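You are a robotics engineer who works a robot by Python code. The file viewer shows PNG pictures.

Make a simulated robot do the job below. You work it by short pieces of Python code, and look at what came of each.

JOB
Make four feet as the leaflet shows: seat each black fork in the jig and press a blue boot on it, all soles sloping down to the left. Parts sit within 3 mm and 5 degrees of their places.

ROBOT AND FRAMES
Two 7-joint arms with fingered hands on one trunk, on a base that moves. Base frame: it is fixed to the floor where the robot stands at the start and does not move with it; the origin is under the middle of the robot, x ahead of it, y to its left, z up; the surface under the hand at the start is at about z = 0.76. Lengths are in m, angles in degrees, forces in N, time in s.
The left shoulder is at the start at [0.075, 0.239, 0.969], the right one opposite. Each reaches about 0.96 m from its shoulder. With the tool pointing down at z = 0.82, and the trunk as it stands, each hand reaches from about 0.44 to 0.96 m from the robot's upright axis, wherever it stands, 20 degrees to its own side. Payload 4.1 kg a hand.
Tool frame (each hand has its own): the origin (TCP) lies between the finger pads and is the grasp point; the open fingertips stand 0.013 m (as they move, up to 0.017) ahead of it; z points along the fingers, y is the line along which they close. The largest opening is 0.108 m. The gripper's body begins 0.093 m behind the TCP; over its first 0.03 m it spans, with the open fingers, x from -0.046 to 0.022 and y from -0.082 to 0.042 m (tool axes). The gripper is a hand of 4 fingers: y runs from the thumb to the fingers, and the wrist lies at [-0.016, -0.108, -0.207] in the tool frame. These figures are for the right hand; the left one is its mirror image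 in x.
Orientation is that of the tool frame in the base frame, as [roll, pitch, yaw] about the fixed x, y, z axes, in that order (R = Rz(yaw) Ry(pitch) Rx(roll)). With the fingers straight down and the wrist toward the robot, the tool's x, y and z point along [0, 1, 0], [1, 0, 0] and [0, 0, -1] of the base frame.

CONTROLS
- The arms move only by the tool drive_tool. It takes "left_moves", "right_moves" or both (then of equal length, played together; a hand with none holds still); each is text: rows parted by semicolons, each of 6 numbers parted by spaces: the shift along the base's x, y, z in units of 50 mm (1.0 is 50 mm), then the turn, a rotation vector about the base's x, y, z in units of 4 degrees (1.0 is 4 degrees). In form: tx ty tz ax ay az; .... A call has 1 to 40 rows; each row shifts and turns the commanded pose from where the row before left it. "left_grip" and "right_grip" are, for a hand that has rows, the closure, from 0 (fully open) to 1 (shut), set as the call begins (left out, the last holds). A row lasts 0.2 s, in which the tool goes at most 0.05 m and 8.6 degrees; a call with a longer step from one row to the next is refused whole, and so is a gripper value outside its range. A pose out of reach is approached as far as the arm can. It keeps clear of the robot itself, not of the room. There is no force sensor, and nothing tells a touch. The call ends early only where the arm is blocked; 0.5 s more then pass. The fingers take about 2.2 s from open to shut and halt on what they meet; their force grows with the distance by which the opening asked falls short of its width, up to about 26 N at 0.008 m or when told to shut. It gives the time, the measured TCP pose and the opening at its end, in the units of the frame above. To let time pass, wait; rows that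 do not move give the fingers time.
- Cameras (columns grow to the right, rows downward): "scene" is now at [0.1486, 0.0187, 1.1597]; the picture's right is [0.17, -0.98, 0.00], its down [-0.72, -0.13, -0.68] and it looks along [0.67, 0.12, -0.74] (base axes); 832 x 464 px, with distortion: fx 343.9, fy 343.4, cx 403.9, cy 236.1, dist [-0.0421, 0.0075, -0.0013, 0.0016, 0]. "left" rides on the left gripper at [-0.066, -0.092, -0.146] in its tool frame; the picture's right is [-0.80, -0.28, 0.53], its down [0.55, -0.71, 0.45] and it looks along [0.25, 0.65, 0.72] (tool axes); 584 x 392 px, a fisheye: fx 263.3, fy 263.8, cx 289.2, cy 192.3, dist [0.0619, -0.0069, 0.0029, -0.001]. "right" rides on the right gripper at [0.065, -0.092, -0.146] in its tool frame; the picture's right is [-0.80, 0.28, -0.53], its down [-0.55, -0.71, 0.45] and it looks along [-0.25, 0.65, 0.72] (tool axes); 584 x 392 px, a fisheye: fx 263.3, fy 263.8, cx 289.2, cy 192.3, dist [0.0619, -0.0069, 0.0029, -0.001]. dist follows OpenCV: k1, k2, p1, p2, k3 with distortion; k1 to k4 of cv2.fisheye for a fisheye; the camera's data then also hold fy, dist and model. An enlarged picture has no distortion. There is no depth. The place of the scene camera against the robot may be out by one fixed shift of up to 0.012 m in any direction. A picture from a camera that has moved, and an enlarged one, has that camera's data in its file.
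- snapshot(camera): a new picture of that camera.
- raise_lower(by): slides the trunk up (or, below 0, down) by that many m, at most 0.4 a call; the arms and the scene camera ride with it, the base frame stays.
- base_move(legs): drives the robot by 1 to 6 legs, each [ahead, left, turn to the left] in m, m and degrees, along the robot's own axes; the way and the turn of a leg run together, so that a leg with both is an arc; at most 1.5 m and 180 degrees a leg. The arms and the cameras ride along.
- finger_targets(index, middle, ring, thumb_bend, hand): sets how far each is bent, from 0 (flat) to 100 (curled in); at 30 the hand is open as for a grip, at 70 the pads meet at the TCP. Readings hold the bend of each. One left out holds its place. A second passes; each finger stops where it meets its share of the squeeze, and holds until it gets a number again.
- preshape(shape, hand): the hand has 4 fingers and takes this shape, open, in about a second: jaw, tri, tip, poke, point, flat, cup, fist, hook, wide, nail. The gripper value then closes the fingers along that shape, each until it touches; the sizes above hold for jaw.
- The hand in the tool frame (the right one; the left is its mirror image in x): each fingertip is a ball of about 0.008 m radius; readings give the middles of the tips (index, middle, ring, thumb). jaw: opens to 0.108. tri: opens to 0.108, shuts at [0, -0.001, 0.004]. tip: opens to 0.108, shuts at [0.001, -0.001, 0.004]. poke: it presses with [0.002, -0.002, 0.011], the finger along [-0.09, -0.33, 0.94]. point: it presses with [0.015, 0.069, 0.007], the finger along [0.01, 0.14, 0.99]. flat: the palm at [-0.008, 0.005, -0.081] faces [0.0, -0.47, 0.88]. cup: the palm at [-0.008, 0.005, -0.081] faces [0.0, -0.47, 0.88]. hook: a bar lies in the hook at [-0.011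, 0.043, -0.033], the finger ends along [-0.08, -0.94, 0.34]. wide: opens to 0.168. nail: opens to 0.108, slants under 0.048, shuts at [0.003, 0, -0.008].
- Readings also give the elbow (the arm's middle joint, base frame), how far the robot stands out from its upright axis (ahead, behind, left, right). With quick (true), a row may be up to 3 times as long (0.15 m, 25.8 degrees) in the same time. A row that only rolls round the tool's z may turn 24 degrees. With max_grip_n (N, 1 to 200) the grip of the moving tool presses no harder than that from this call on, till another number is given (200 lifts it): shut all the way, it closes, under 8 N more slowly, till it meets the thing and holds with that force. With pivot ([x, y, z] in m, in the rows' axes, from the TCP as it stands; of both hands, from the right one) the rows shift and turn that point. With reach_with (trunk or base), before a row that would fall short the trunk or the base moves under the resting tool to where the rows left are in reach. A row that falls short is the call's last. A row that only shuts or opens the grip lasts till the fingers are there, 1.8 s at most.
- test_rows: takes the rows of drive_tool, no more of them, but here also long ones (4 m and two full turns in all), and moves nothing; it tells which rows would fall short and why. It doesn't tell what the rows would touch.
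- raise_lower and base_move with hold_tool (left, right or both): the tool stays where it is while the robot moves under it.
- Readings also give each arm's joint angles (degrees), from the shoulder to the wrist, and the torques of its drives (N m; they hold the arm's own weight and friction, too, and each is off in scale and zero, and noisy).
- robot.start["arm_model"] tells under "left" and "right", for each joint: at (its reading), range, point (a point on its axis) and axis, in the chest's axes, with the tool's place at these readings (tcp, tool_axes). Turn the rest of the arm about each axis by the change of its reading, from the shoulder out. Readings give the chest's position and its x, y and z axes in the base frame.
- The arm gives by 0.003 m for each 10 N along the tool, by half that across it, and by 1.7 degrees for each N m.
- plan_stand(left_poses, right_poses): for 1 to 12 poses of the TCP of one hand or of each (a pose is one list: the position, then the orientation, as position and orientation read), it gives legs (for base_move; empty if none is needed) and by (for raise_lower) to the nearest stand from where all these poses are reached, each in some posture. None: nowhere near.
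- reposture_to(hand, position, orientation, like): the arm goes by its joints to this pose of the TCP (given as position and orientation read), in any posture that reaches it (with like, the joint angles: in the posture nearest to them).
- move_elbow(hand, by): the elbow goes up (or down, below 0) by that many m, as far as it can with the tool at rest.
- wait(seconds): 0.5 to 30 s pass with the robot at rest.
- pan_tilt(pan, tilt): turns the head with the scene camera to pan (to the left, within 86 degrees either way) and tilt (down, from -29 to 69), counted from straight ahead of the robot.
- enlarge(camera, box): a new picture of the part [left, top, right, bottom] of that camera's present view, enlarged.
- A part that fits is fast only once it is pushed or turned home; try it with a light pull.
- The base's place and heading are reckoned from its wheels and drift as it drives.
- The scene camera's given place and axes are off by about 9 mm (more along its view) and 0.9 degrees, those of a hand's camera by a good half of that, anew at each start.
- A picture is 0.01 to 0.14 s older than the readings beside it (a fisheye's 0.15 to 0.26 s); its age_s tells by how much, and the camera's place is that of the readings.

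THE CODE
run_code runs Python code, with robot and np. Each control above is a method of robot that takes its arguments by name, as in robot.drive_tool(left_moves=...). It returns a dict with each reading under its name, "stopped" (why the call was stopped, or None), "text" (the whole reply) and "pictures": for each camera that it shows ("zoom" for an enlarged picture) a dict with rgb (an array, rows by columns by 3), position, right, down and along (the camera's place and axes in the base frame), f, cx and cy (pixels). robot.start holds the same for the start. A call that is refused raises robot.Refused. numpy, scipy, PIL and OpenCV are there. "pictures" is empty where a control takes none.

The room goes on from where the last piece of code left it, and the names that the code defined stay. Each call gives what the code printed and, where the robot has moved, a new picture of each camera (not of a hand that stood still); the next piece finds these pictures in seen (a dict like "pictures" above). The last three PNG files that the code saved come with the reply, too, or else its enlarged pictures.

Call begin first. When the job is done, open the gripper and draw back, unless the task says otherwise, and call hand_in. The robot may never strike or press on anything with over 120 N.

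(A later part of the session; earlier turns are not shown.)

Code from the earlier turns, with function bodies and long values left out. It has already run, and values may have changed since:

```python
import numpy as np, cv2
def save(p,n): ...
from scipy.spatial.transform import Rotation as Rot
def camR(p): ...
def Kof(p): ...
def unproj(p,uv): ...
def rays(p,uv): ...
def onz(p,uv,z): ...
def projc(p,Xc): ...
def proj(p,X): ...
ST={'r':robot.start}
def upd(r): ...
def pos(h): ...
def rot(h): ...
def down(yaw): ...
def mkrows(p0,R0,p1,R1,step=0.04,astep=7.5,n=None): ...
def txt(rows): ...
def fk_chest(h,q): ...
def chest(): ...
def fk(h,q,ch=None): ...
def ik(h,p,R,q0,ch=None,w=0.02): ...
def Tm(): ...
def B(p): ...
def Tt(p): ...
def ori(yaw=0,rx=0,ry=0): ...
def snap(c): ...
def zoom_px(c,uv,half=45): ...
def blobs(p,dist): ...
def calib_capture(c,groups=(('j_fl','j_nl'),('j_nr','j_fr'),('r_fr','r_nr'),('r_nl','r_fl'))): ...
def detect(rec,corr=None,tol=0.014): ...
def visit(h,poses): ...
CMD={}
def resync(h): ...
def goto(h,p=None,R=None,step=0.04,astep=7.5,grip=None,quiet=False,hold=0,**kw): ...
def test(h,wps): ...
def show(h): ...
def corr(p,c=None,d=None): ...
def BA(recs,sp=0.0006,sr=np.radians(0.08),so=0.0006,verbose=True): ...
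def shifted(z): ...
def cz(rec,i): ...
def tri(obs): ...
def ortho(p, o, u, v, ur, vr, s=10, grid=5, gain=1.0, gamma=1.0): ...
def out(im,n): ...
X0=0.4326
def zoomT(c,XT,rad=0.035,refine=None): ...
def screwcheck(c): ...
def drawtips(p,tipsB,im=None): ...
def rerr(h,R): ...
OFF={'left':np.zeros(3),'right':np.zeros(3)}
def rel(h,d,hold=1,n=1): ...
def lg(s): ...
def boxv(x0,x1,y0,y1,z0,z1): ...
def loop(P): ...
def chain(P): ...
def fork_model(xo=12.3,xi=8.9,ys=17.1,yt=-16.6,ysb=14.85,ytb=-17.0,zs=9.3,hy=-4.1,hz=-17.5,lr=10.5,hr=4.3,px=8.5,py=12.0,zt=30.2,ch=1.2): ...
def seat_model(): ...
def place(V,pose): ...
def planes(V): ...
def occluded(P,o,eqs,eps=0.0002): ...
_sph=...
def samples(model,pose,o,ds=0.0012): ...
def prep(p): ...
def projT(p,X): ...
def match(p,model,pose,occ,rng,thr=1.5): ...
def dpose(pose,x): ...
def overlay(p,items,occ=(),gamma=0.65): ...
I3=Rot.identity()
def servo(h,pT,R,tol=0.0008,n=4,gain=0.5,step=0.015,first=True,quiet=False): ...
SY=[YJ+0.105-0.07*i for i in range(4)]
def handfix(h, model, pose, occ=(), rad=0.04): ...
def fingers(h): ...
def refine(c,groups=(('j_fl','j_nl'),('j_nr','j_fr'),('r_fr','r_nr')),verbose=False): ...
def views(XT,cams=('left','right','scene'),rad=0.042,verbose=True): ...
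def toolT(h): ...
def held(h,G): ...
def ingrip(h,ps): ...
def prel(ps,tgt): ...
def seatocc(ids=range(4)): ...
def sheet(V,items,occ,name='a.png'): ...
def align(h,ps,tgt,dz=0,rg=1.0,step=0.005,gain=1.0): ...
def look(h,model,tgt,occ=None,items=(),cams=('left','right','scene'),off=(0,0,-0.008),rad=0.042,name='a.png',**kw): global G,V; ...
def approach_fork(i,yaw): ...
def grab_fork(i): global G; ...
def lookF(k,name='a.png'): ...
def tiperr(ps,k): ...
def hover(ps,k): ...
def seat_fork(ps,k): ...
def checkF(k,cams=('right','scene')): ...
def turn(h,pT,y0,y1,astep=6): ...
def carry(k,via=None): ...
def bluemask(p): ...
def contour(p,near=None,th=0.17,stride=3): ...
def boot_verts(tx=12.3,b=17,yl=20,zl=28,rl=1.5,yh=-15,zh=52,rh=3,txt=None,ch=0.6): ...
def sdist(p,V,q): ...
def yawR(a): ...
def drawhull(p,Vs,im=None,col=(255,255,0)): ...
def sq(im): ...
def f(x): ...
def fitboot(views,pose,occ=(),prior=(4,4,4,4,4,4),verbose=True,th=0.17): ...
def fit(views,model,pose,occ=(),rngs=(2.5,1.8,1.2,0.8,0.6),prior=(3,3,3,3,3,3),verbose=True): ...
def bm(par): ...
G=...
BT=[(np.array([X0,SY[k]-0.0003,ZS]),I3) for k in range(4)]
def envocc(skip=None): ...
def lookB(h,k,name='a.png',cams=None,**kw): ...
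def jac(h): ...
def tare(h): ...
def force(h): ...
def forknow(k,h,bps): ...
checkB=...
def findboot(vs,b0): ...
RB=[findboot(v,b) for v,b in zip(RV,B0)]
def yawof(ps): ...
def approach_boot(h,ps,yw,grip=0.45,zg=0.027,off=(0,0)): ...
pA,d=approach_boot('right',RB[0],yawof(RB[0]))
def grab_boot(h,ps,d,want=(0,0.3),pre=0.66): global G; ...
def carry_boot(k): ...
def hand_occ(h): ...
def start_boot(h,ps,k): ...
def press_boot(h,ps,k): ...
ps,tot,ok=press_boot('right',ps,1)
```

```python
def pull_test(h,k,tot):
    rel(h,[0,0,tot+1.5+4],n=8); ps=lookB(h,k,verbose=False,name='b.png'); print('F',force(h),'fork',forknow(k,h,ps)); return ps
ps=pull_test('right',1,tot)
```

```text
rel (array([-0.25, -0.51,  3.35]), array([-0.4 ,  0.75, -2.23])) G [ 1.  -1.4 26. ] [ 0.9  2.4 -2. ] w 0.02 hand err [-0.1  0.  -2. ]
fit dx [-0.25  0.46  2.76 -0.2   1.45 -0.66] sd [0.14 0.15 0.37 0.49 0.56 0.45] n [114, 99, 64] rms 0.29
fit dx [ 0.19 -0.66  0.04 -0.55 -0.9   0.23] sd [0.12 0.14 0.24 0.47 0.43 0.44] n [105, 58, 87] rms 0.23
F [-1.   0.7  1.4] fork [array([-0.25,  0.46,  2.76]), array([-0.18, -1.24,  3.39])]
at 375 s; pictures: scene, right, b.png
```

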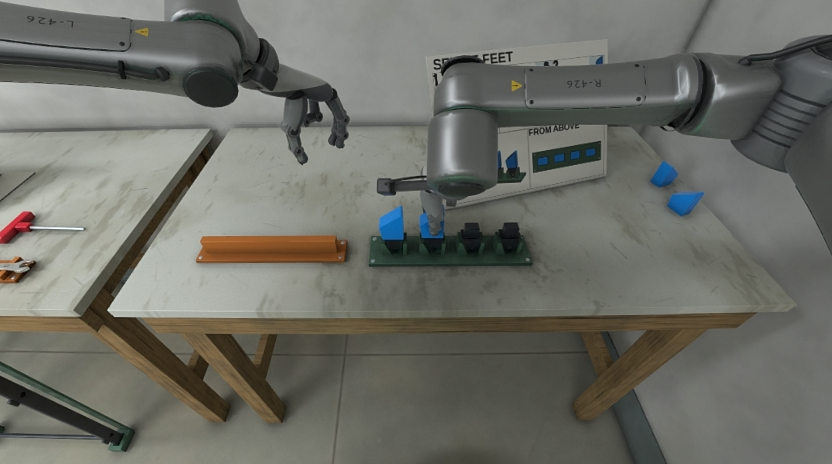

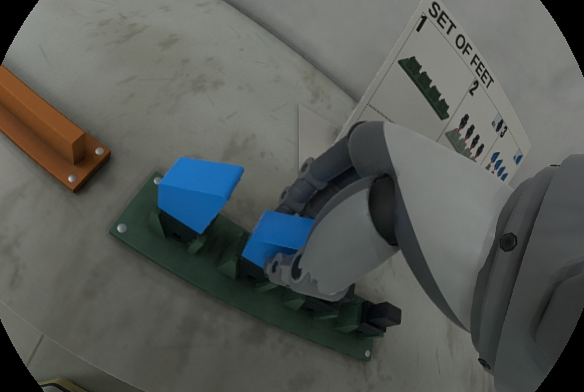

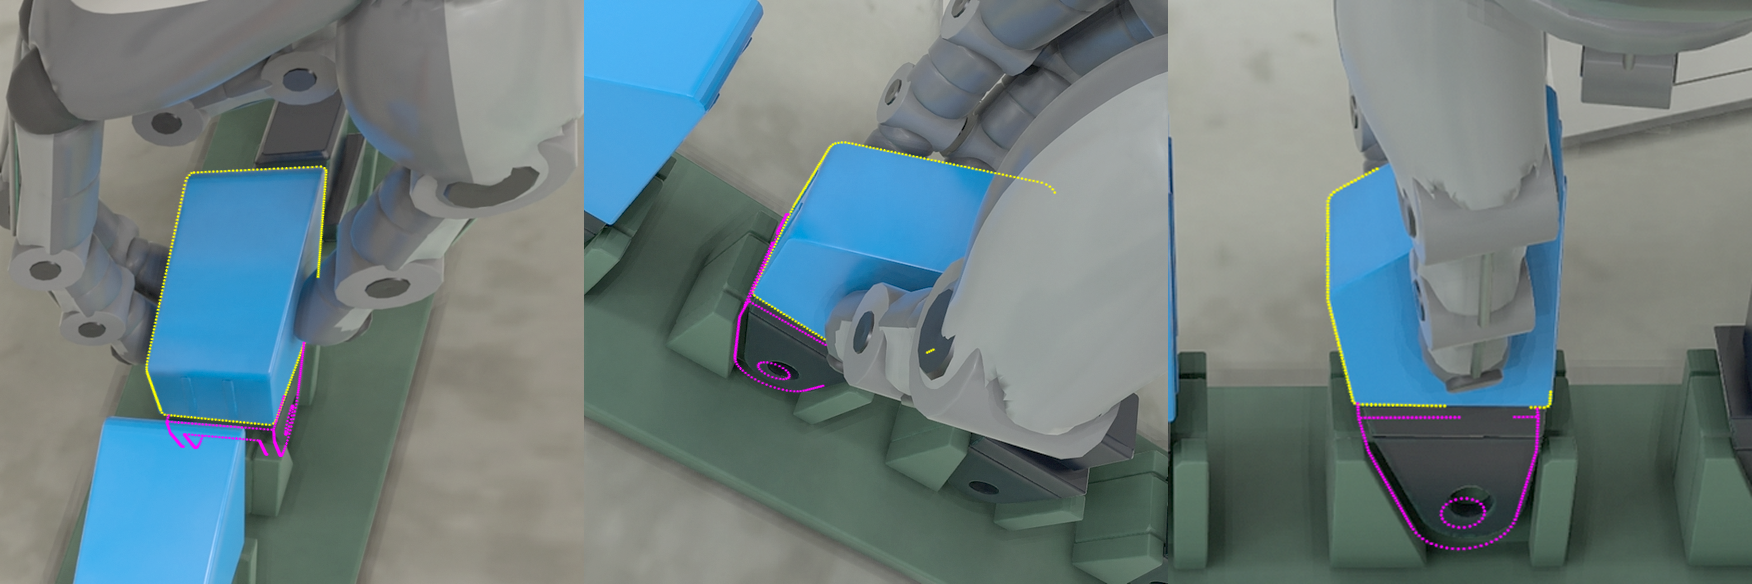

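```python
def reseat(h,ps,k):
    tg=(BT[k][0]+[0,0.0005,0],I3)
    align(h,ps,tg,dz=0.001,rg=0.7,step=0.002); ps=lookB(h,k,verbose=False)
    align(h,ps,tg,dz=-0.005,rg=0.5,step=0.002,gain=0.5); ps=lookB(h,k,verbose=False); print('F',force(h))
    e,a=prel(ps,BT[k])
    if e[2]<0.3 and np.abs(e[:2]).max()<1.4 and np.abs(a).max()<2.5:
        rel(h,[0,0,3.5],n=2)
        goto(h,grip=0.5,quiet=True,hold=2); fingers(h)
        goto(h,CMD[h][0]+[0,0,0.095],step=0.012,hold=1,quiet=True); return True
    return False
ok=reseat('right',ps,1); print(ok)
if ok:
    goto('right',B([0.45,-0.24,0.935]),ori(10),step=0.03,hold=2); checkB(1)
```

```text
rel (array([-0.05,  0.37,  1.28]), array([-0.81,  0.47, -0.9 ])) G [-0.5 -0.9 27. ] [-0.   2.5 -2.2] w 0.02 hand err [-0.6  1.3 -0.7]
rel (array([ 0.37,  0.04, -0.73]), array([-0.1 ,  0.86, -0.62])) G [ 0.2 -1.8 27.3] [ 0.3  3.4 -2.6] w 0.0202 hand err [0.6 0.2 3.8]
F [-2.8 -1.9  9. ]
right w 0.0532 bend [50.0, 50.0, 95.0, 50.0] tips [[9.7, 35.1, 3.4], [-9.6, 34.0, 4.0], [-27.3, -7.7, -59.9], [-3.1, -34.8, 2.7]]
True
right t 384.6 T [ 0.4515 -0.2389  0.9334] rxyz [ 0.1  -0.4   9.85] err [ 1.5  1.1 -1.6] w 0.0532 J [82.3, 77.7, -70.6, 110.4, -104.5, 62.1, -133.1] elbT [ 0.15 -0.54  1.17]
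fit dx [ 0.29  0.82 -0.51  0.72  0.6   0.01] sd [0.08 0.13 0.11 0.24 0.16 0.22] n [166, 178, 184] rms 0.24
boot 1 (array([ 0.29,  0.82, -0.51]), array([0.72, 0.6 , 0.01]))
fit dx [ 0.46  0.05 -0.71 -0.43 -0.31 -0.51] sd [0.11 0.14 0.22 0.6  0.32 0.37] n [41, 79, 97] rms 0.21
fork 1 (array([ 0.46,  0.05, -0.71]), array([-0.43, -0.31, -0.51]))
at 385 s; pictures: scene, right, a.png, b.png
```

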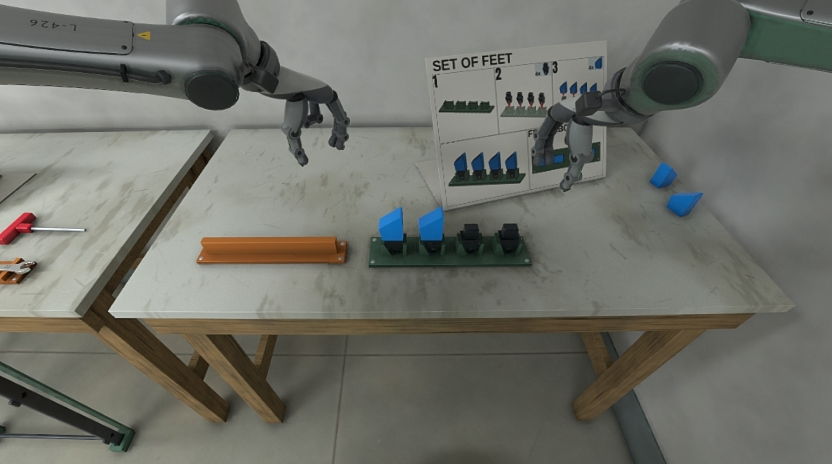

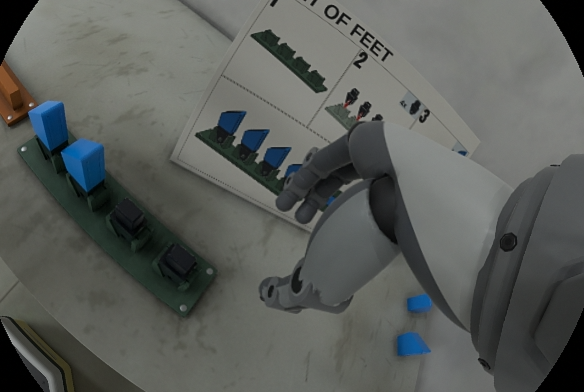

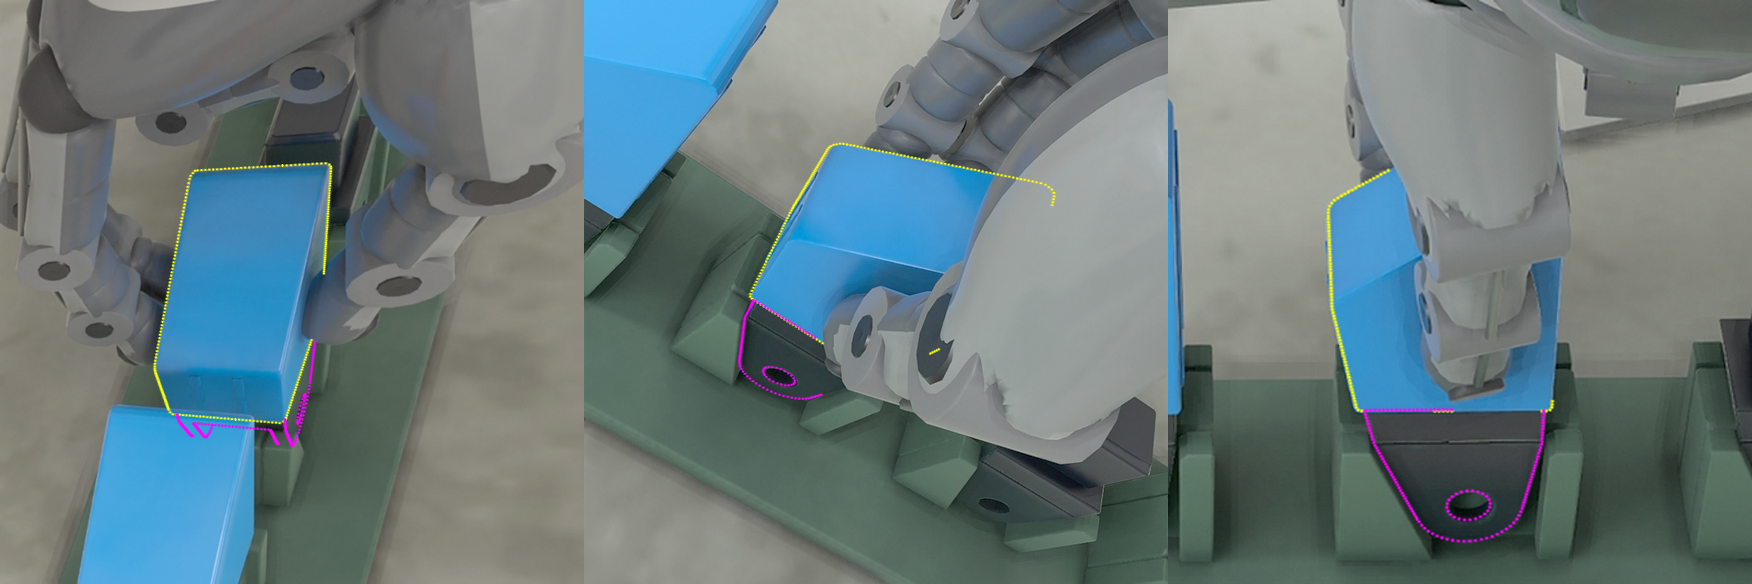

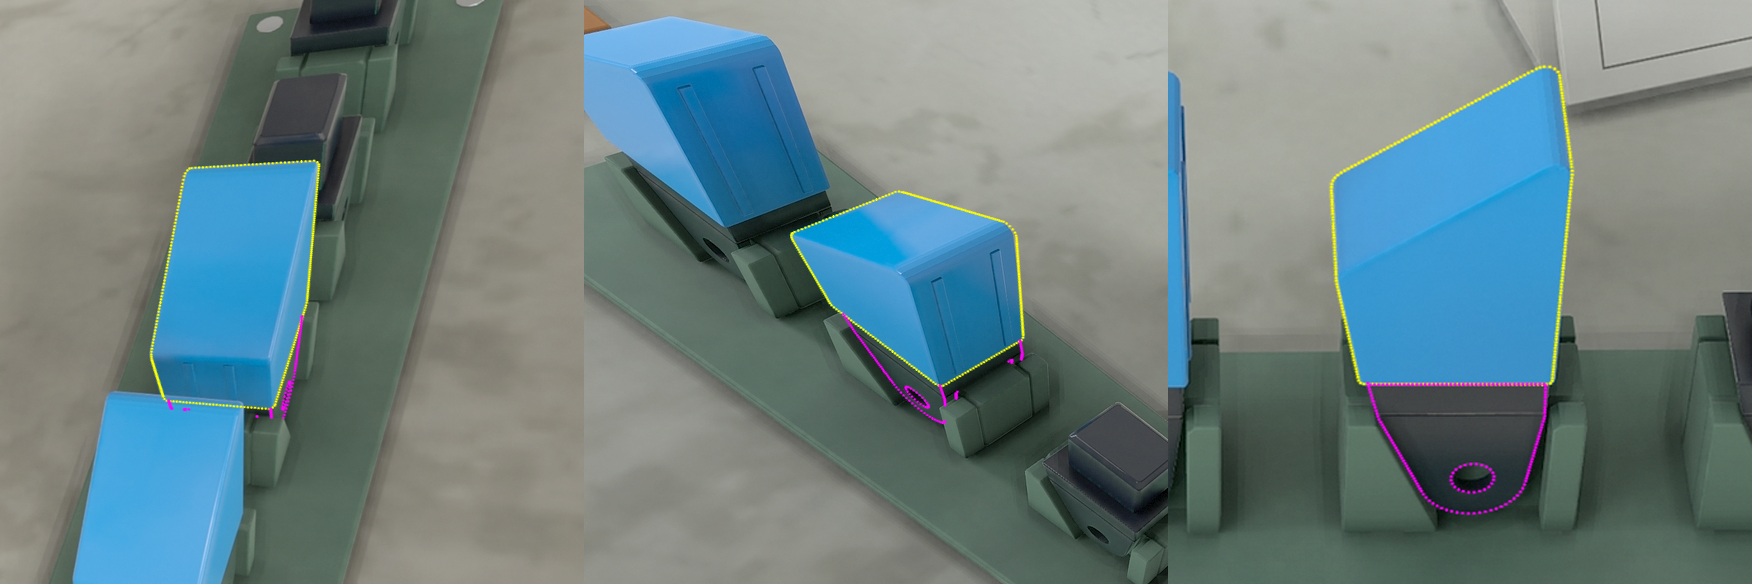

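```python
Sc=corr(seen['scene'],'scene'); Rc=corr(seen['right'],'right')
print(tri([(Sc,(606,41)),(Rc,(480,144))]),tri([(Sc,(444,211)),(Rc,(170,160))]))
resync('right')
goto('right',B([0.46,-0.44,0.92]),ori(-55),step=0.03,astep=6)
pB_,d=approach_boot('right',RB[1],yawof(RB[1])); show('right')
```

```text
(array([ 0.8208, -0.4488,  1.0216]), array([1.17, 1.17])) (array([ 0.5451, -0.0842,  0.7683]), array([0.87, 0.87]))
right t 387.3 T [ 0.4594 -0.4394  0.9213] rxyz [  0.1    0.1  -55.15] err [-0.6  0.6  1.3] w 0.0532 J [83.2, 83.5, -76.0, 100.2, -114.0, 87.9, -89.9] elbT [ 0.12 -0.56  1.17]
fit dx [0.59 0.6  0.41 0.05 0.01 0.09] sd [0.11 0.18 0.35 0.12 0.11 0.43] n [184] rms 0.13
right at [ 0.5512 -0.6008  0.8352] err [ 0.1 -0.2  0.1] [ 0.29 -0.21 -0.15] off [ 1.4  0.3 -0.1] w 0.0583 J [73.9, 73.0, -77.2, 61.1, -116.7, 74.2, -100.4]
right at [ 0.5514 -0.5995  0.7853] err [ 0.4  1.1 -1.8] [ 0.    0.   -0.05] off [ 0.7  1.1 -0.9] w 0.0583 J [70.4, 70.4, -78.1, 59.5, -118.2, 70.6, -97.8]
fit dx [ 0.31 -1.37  1.2   0.05  0.04  0.25] sd [0.13 0.35 0.59 0.24 0.23 0.45] n [121] rms 0.12
hand rel boot [-2.3  0.9 24. ] boot yaw -69.56424217428413
right t 396.5 T [ 0.5514 -0.5995  0.7853] rxyz [  0.     0.   -69.95] err [-0.4  0.  -0.9] w 0.0583 J [70.4, 70.4, -78.1, 59.5, -118.2, 70.6, -97.8] elbT [ 0.18 -0.53  1.09]
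at 397 s; pictures: scene, right, a.png
```

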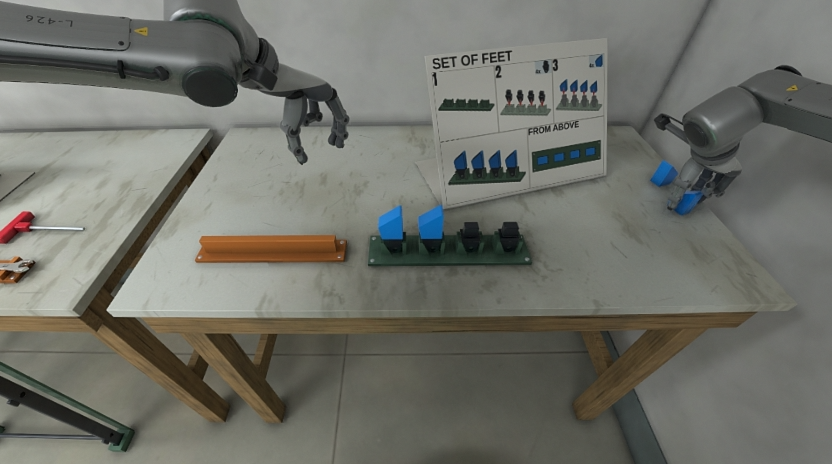

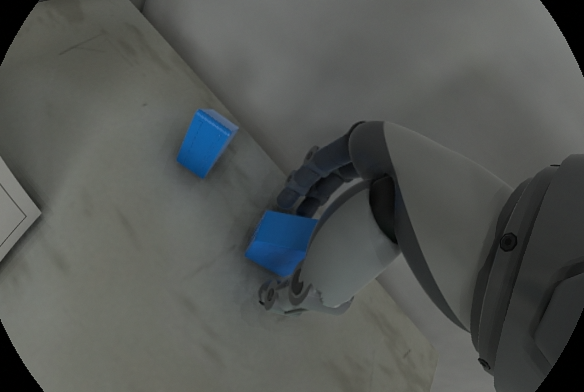

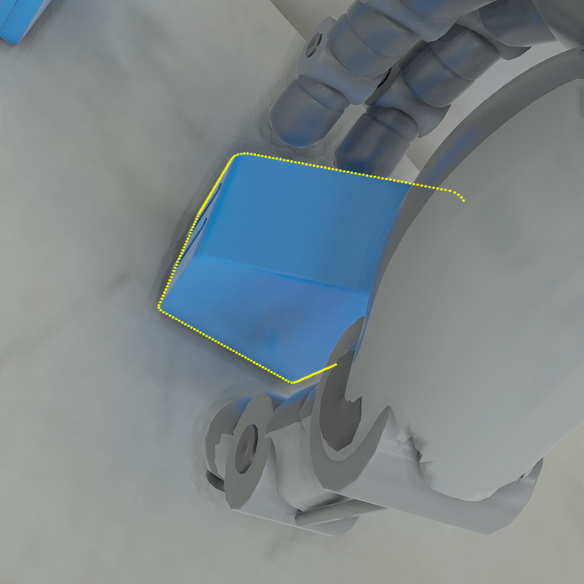

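```python
rel('right',[0,0,1.5])
grab_boot('right',pB_,d,want=(-0.3,0.3))
goto('right',B([0.48,-0.47,0.925]),ori(-60),step=0.03,astep=6,quiet=True)
resync('left'); goto('left',B([0.49,0.075,0.95]),ori(-40),step=0.03,hold=1)
ps=carry_boot(2)
```

```text
right w 0.0231 bend [62.0, 62.0, 99.0, 61.0] tips [[9.0, 17.7, 4.4], [-10.5, 18.3, 4.5], [-26.4, -7.2, -65.5], [-1.3, -19.9, 2.6]]
right w 0.0191 bend [63.0, 63.0, 100.0, 61.0] tips [[10.3, 16.8, 3.8], [-9.1, 17.2, 3.7], [-27.0, -4.7, -70.6], [-1.3, -19.9, 2.6]]
right t 405.4 T [ 0.5539 -0.6028  0.9303] rxyz [  0.     0.   -69.95] err [ 1.9 -1.5  2.2] w 0.0193 J [81.7, 75.2, -75.5, 60.0, -115.7, 81.8, -106.8] elbT [ 0.16 -0.54  1.15]
right w 0.0193 bend [63.0, 63.0, 100.0, 61.0] tips [[10.3, 16.8, 3.8], [-8.8, 16.4, 4.4], [-27.0, -4.7, -70.6], [-1.3, -19.9, 2.6]]
left t 408.7 T [0.4896 0.078  0.9518] rxyz [  0.5    0.1  -40.05] err [-0.4  3.   1.8] w 0.0544 J [99.7, 61.7, -91.7, 118.8, 74.8, -46.5, 48.6] elbT [0.24 0.45 1.21]
right t 413.2 T [ 0.4342 -0.1163  0.9255] rxyz [ 0.2   0.2  -0.25] err [1.6 2.  0.5] w 0.0193 J [90.0, 59.2, -71.9, 113.1, -113.0, 79.6, -104.1] elbT [ 0.24 -0.46  1.17]
right at [ 0.4336 -0.1194  0.8686] err [ 0.2 -1.1 -0.4] [-0.3  -0.1  -0.25] off [-0.7  1.3 -0.5] w 0.0193 J [85.4, 57.5, -74.6, 114.8, -120.2, 77.6, -100.5]
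fit dx [-3.    0.82  0.39  0.39  1.21  0.32] sd [0.14 0.14 0.15 0.36 0.24 0.26] n [157, 95, 100] rms 0.2
rel (array([-1.48, -0.36, 31.79]), array([0.08, 1.27, 0.46])) G [ 0.6 -2.5 27.9] [0.4 1.4 0.7] w 0.0193 hand err [ 0.9 -2.4  0.1]
at 416 s; pictures: scene, right, left, a.png
```

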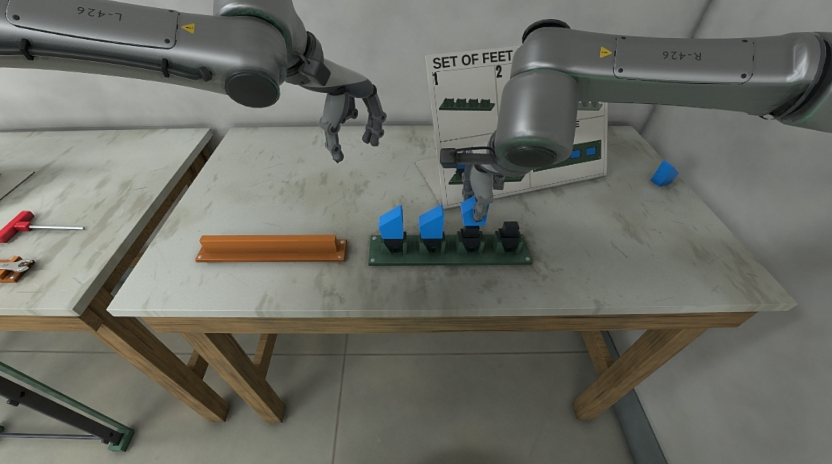

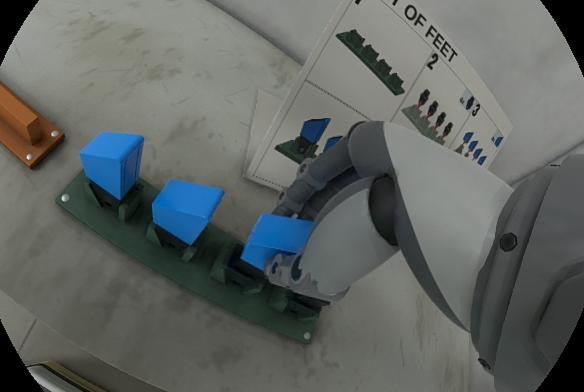

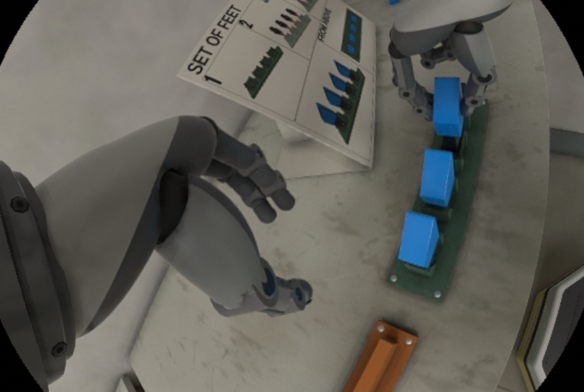

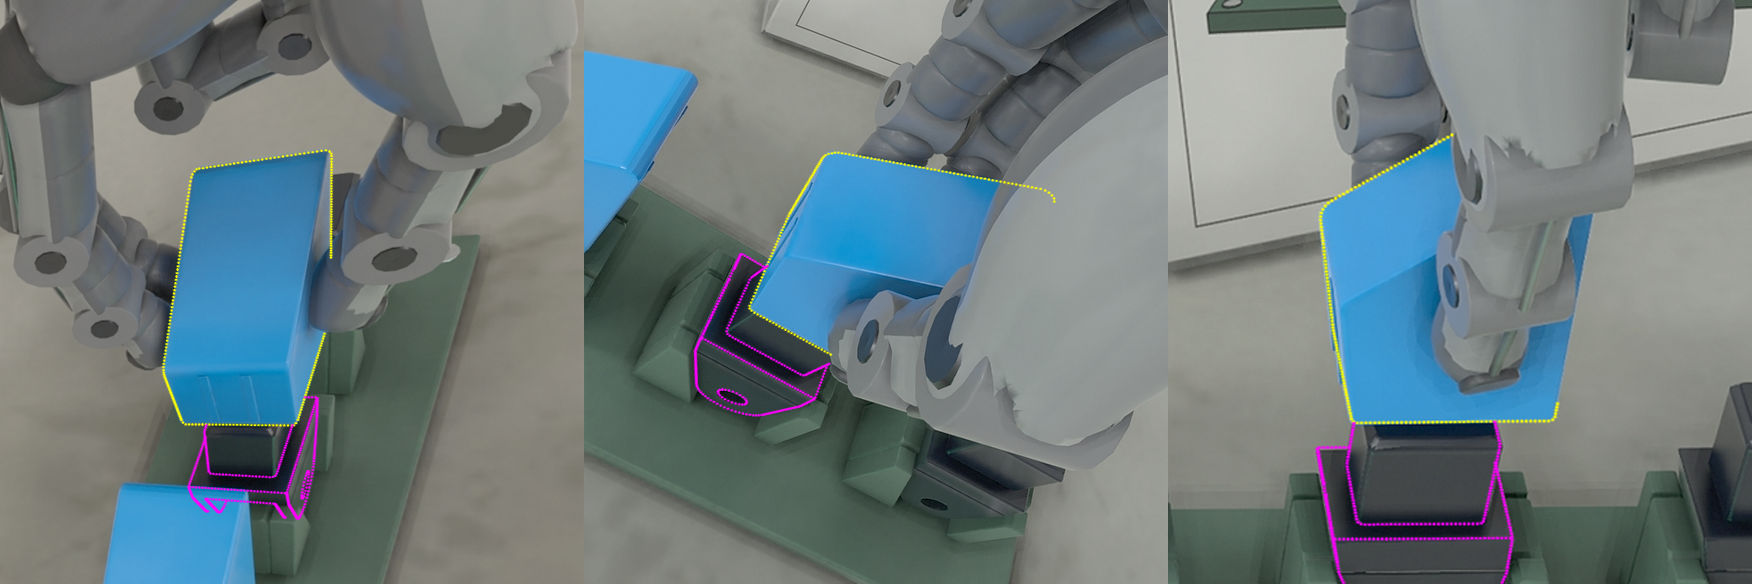

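```python
ps,ok=start_boot('right',ps,2); print(ok)
if ok:
    ps,tot,ok=press_boot('right',ps,2); print(tot,ok)
```

```text
rel (array([-0.08,  2.52, 23.1 ]), array([-0.02,  0.15,  0.36])) G [ 0.8 -2.2 29.6] [-0.   1.3  0.5] w 0.0193 hand err [ 0.6 -0.2  0.8]
rel (array([-0.19, -0.15, 24.53]), array([-0.67,  0.22, -0.16])) G [ 0.2 -1.3 28. ] [-0.8  1.2  0.5] w 0.0195 hand err [-0.3 -0.8 -0.3]
rel (array([-1.03,  0.28, 14.83]), array([0.55, 0.19, 0.01])) G [ 0.9 -2.3 27.9] [0.5 1.2 0.7] w 0.0195 hand err [-0.3 -1.1  0.6]
F [-0.1  0.8 -0.6]
True
rel (array([-0.29,  0.63,  4.56]), array([ 0.86, -0.3 ,  0.09])) G [ 0.3 -1.7 29.8] [0.7 1.2 0.7] w 0.0195 hand err [-1.  -0.1  1. ]
F [-0.2  0.5 -0.4]
rel (array([ 0.23, -0.51, -0.23]), array([ 0.51, -0.15,  0.08])) G [-0.1 -0.8 27.9] [0.9 1.3 0.8] w 0.0195 hand err [-1.6 -0.4  0.4]
F [ 0.3  0.7 -0.7]
F [-1.  -1.1  4.9]
F [-1.3 -0.2 11.1]
F [-2.5 -1.  17.7]
F [-2.5 -1.8 22.1]
rel (array([ 0.34,  0.55, -1.16]), array([-0.08,  0.33,  0.1 ])) G [ 0.4 -1.7 28.5] [0.1 1.9 0.7] w 0.0205 hand err [-0.6  0.1 12.1]
12 True
at 428 s; pictures: scene, right, b.png, a.png
```

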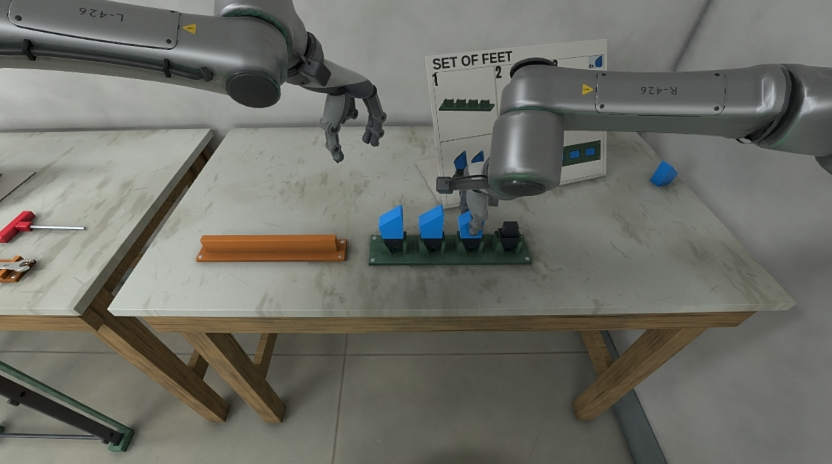

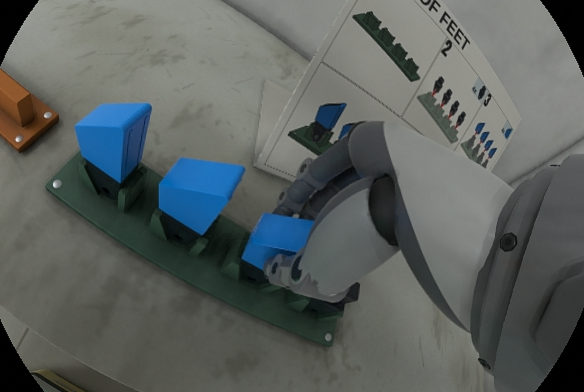

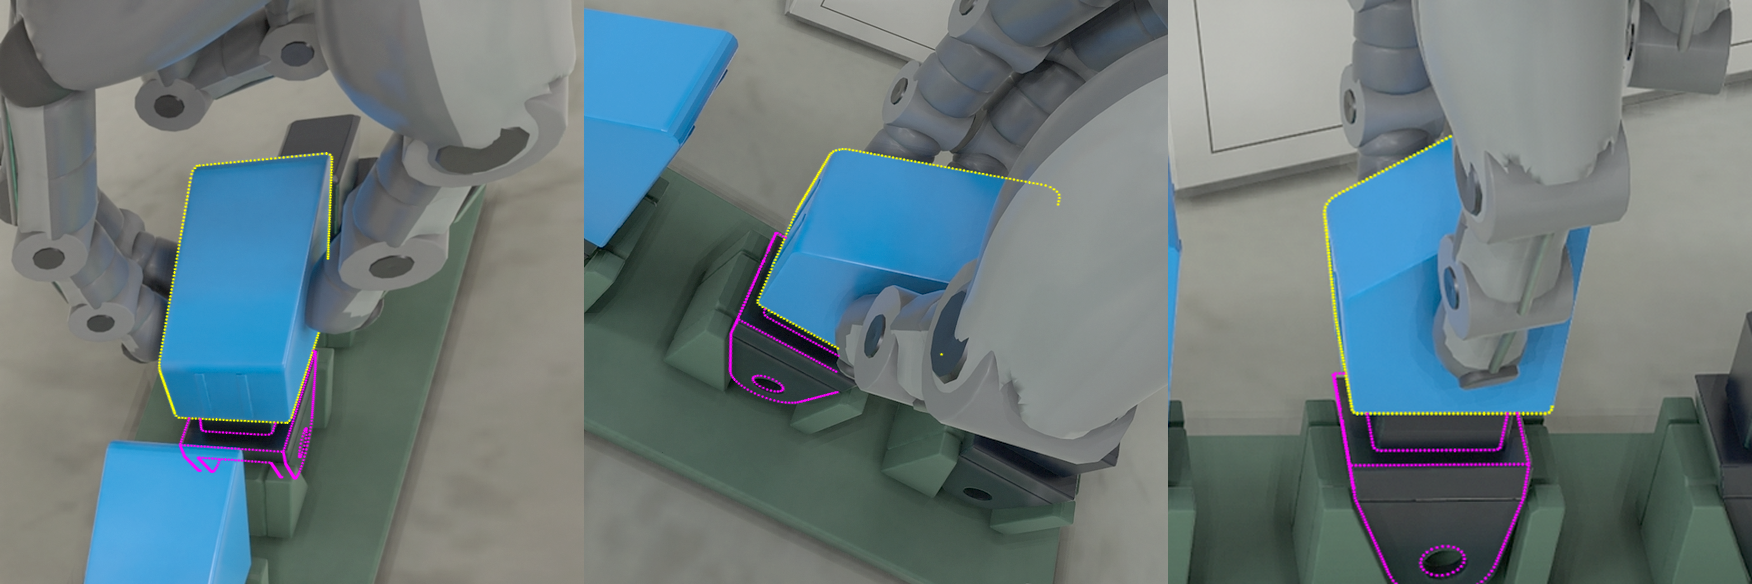

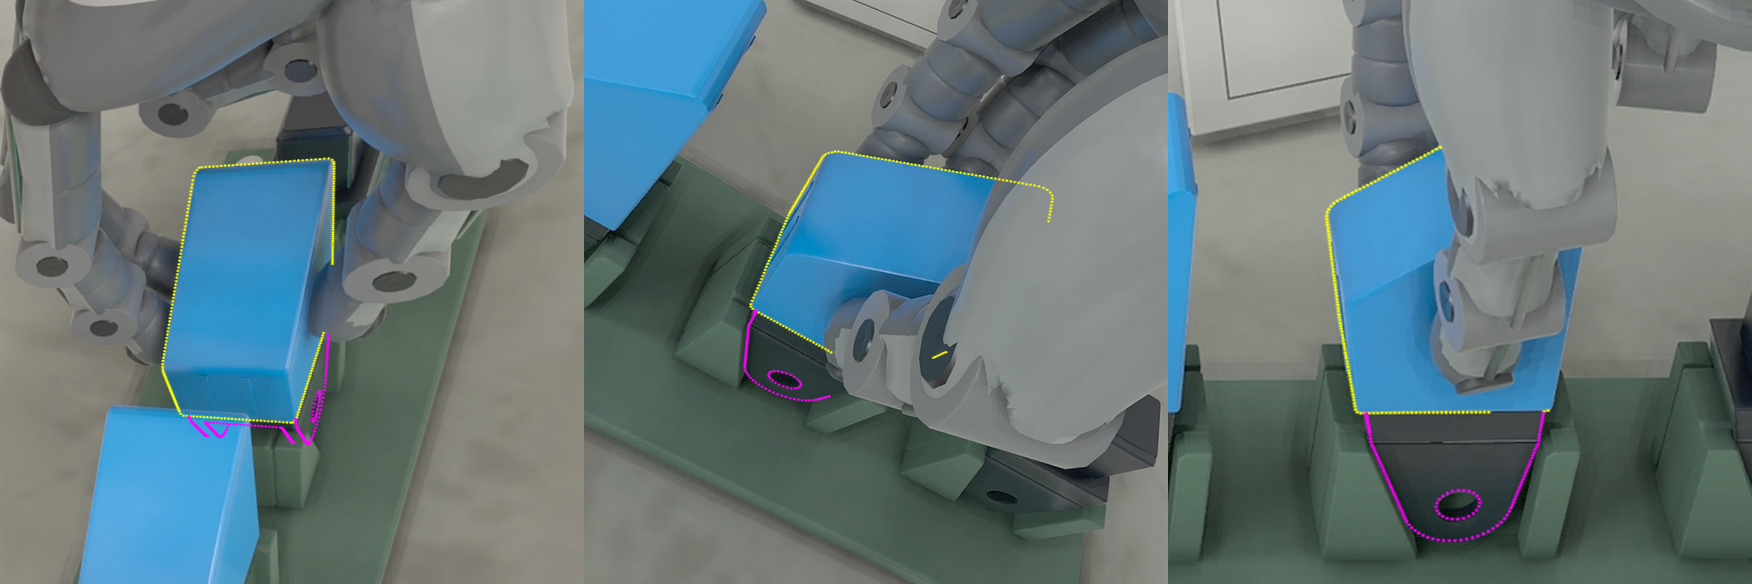

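```python
ps=pull_test('right',2,tot-0.5)
```

```text
rel (array([ 0.48, -0.7 ,  3.28]), array([-0.13,  0.26, -0.15])) G [ 0.2 -2.5 28.1] [0.3 1.5 0.4] w 0.0201 hand err [ 0.6 -1.  -0.9]
fit dx [-0.01 -0.48 -0.14  0.01 -0.18  0.57] sd [0.1  0.13 0.27 0.58 0.4  0.39] n [110, 81, 108] rms 0.25
fit dx [-0.18 -0.47  0.22 -0.31 -0.11 -0.42] sd [0.15 0.15 0.26 0.47 0.4  0.47] n [109, 56, 100] rms 0.2
F [-1.7  0.5 -0.7] fork [array([-0.01, -0.48, -0.14]), array([ 0.26, -1.2 ,  3.5 ])]
at 430 s; pictures: scene, right, b.png
```

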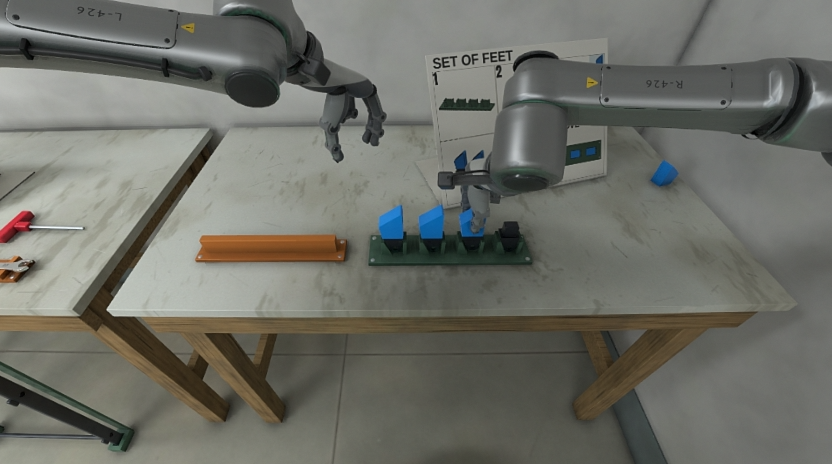

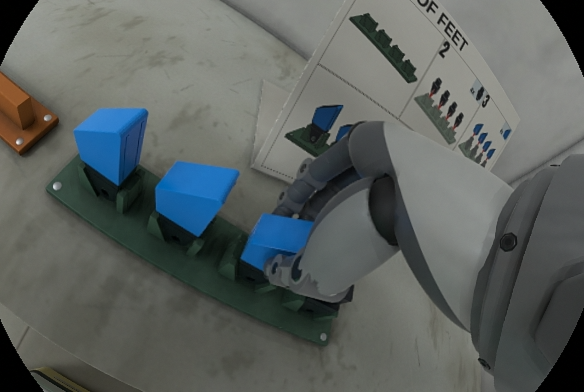

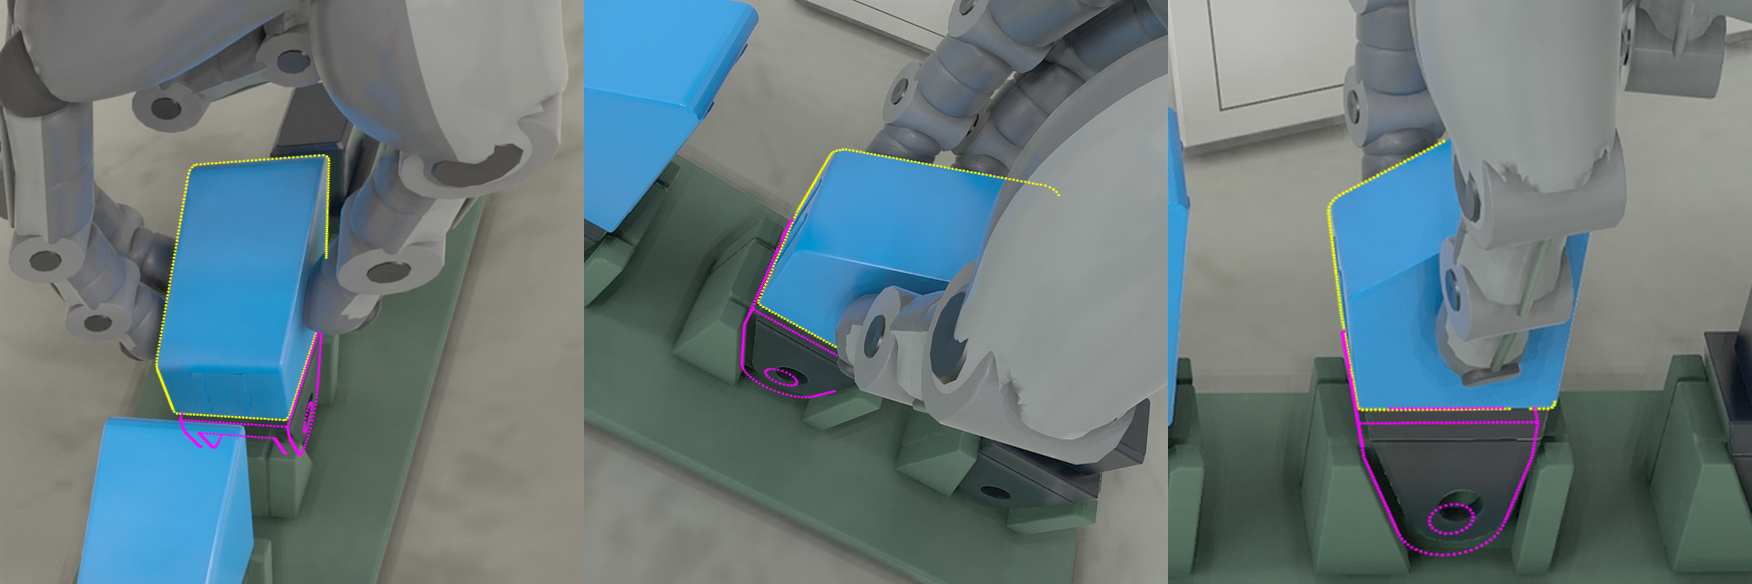

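```python
ok=reseat('right',ps,2); print(ok)
if ok:
    goto('right',B([0.45,-0.29,0.935]),ori(10),step=0.03,hold=2); checkB(2)
    for yw in (-71,-161):
        print(yw,test('right',[(B([0.48,-0.47,0.92]),ori(-60)),(B(RB[2][0]+[0,0,0.125]),ori(yw)),(B(RB[2][0]+[0,0,0.022]),ori(yw))]).split('\n')[0][:400])
    for tilt in (0,10,20):
      R=Tm()*Rot.from_rotvec(np.radians(tilt)*np.array([np.cos(np.radians(-71)),np.sin(np.radians(-71)),0]))*down(-71)
      q,e,m,el=ik('right',B(RB[2][0]+[0,0,0.022]),R,np.array([70,70,-78,59,-118,70,-98.])); print(tilt,Tt(R.apply([0,0,1])),q.round(0),round(e,3),round(m),Tt(fk('right',q)[2][3:]).round(2).tolist())
```

```text
rel (array([0.15, 0.05, 1.94]), array([-0.14,  0.62, -0.56])) G [ 0.7 -3.2 28.2] [ 0.3  1.8 -0. ] w 0.0201 hand err [ 1.4 -1.8  0.1]
rel (array([-0.08,  0.61, -0.77]), array([0.19, 0.01, 0.09])) G [ 1.1 -2.6 28.2] [0.6 1.8 0.1] w 0.0194 hand err [ 0.6 -1.9  4.4]
F [-0.4 -0.4  9.3]
right w 0.0539 bend [50.0, 50.0, 95.0, 49.0] tips [[9.5, 34.3, 3.9], [-9.8, 34.3, 3.8], [-26.9, -6.8, -59.8], [-2.8, -35.4, 2.7]]
True
right t 440.3 T [ 0.4512 -0.29    0.9367] rxyz [0.1  0.3  9.75] err [ 1.2 -0.   1.7] w 0.054 J [79.1, 83.6, -69.5, 108.1, -99.5, 59.1, -142.3] elbT [ 0.11 -0.57  1.16]
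fit dx [-0.28  0.34 -0.43  0.18  0.33 -0.21] sd [0.07 0.11 0.1  0.2  0.14 0.18] n [169, 182, 183] rms 0.19
boot 2 (array([-0.28,  0.34, -0.43]), array([ 0.18,  0.33, -0.21]))
fit dx [-0.11 -0.16 -0.61 -0.65 -0.16 -0.77] sd [0.11 0.13 0.22 0.59 0.32 0.35] n [48, 87, 99] rms 0.22
fork 2 (array([-0.11, -0.16, -0.61]), array([-0.65, -0.16, -0.77]))
-71 right hand would fall short: row 3 (row 3: joint 5 at its end (1 is at the shoulder); short by 0.024 m and 0.0 degrees; another posture of the arm reaches the last pose; with reach_with the robot looks for a place from which the rows are in reach)
-161 right hand would fall short: row 2, 3 (row 2: joint 4 at its end (1 is at the shoulder); short by 0.09 m and 41.0 degrees; no clear posture reaches the last pose from here; it does with the base 0.3 m ahead and 0.0 to the left; with reach_with the robot looks for a place from which the rows are in reach)
0 [ 0. -0. -1.] [  73.   43.  -31.    8. -156.   64. -125.] 0.009 6 [[0.28, -0.41, 1.05], [0.37, -0.47, 1.03], [0.6, -0.51, 0.99], [0.61, -0.55, 0.95]]
10 [ 0.1642  0.0565 -0.9848] [  75.   56.  -88.   29. -104.   54. -107.] 0.0 27 [[0.25, -0.47, 1.07], [0.34, -0.53, 1.06], [0.56, -0.53, 0.98], [0.58, -0.55, 0.94]]
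20 [ 0.3234  0.1114 -0.9397] [  72.   63.  -87.   40. -106.   46.  -96.] 0.0 38 [[0.22, -0.5, 1.07], [0.31, -0.55, 1.06], [0.53, -0.54, 0.97], [0.56, -0.56, 0.93]]
at 440 s; pictures: scene, right, a.png, b.png
```

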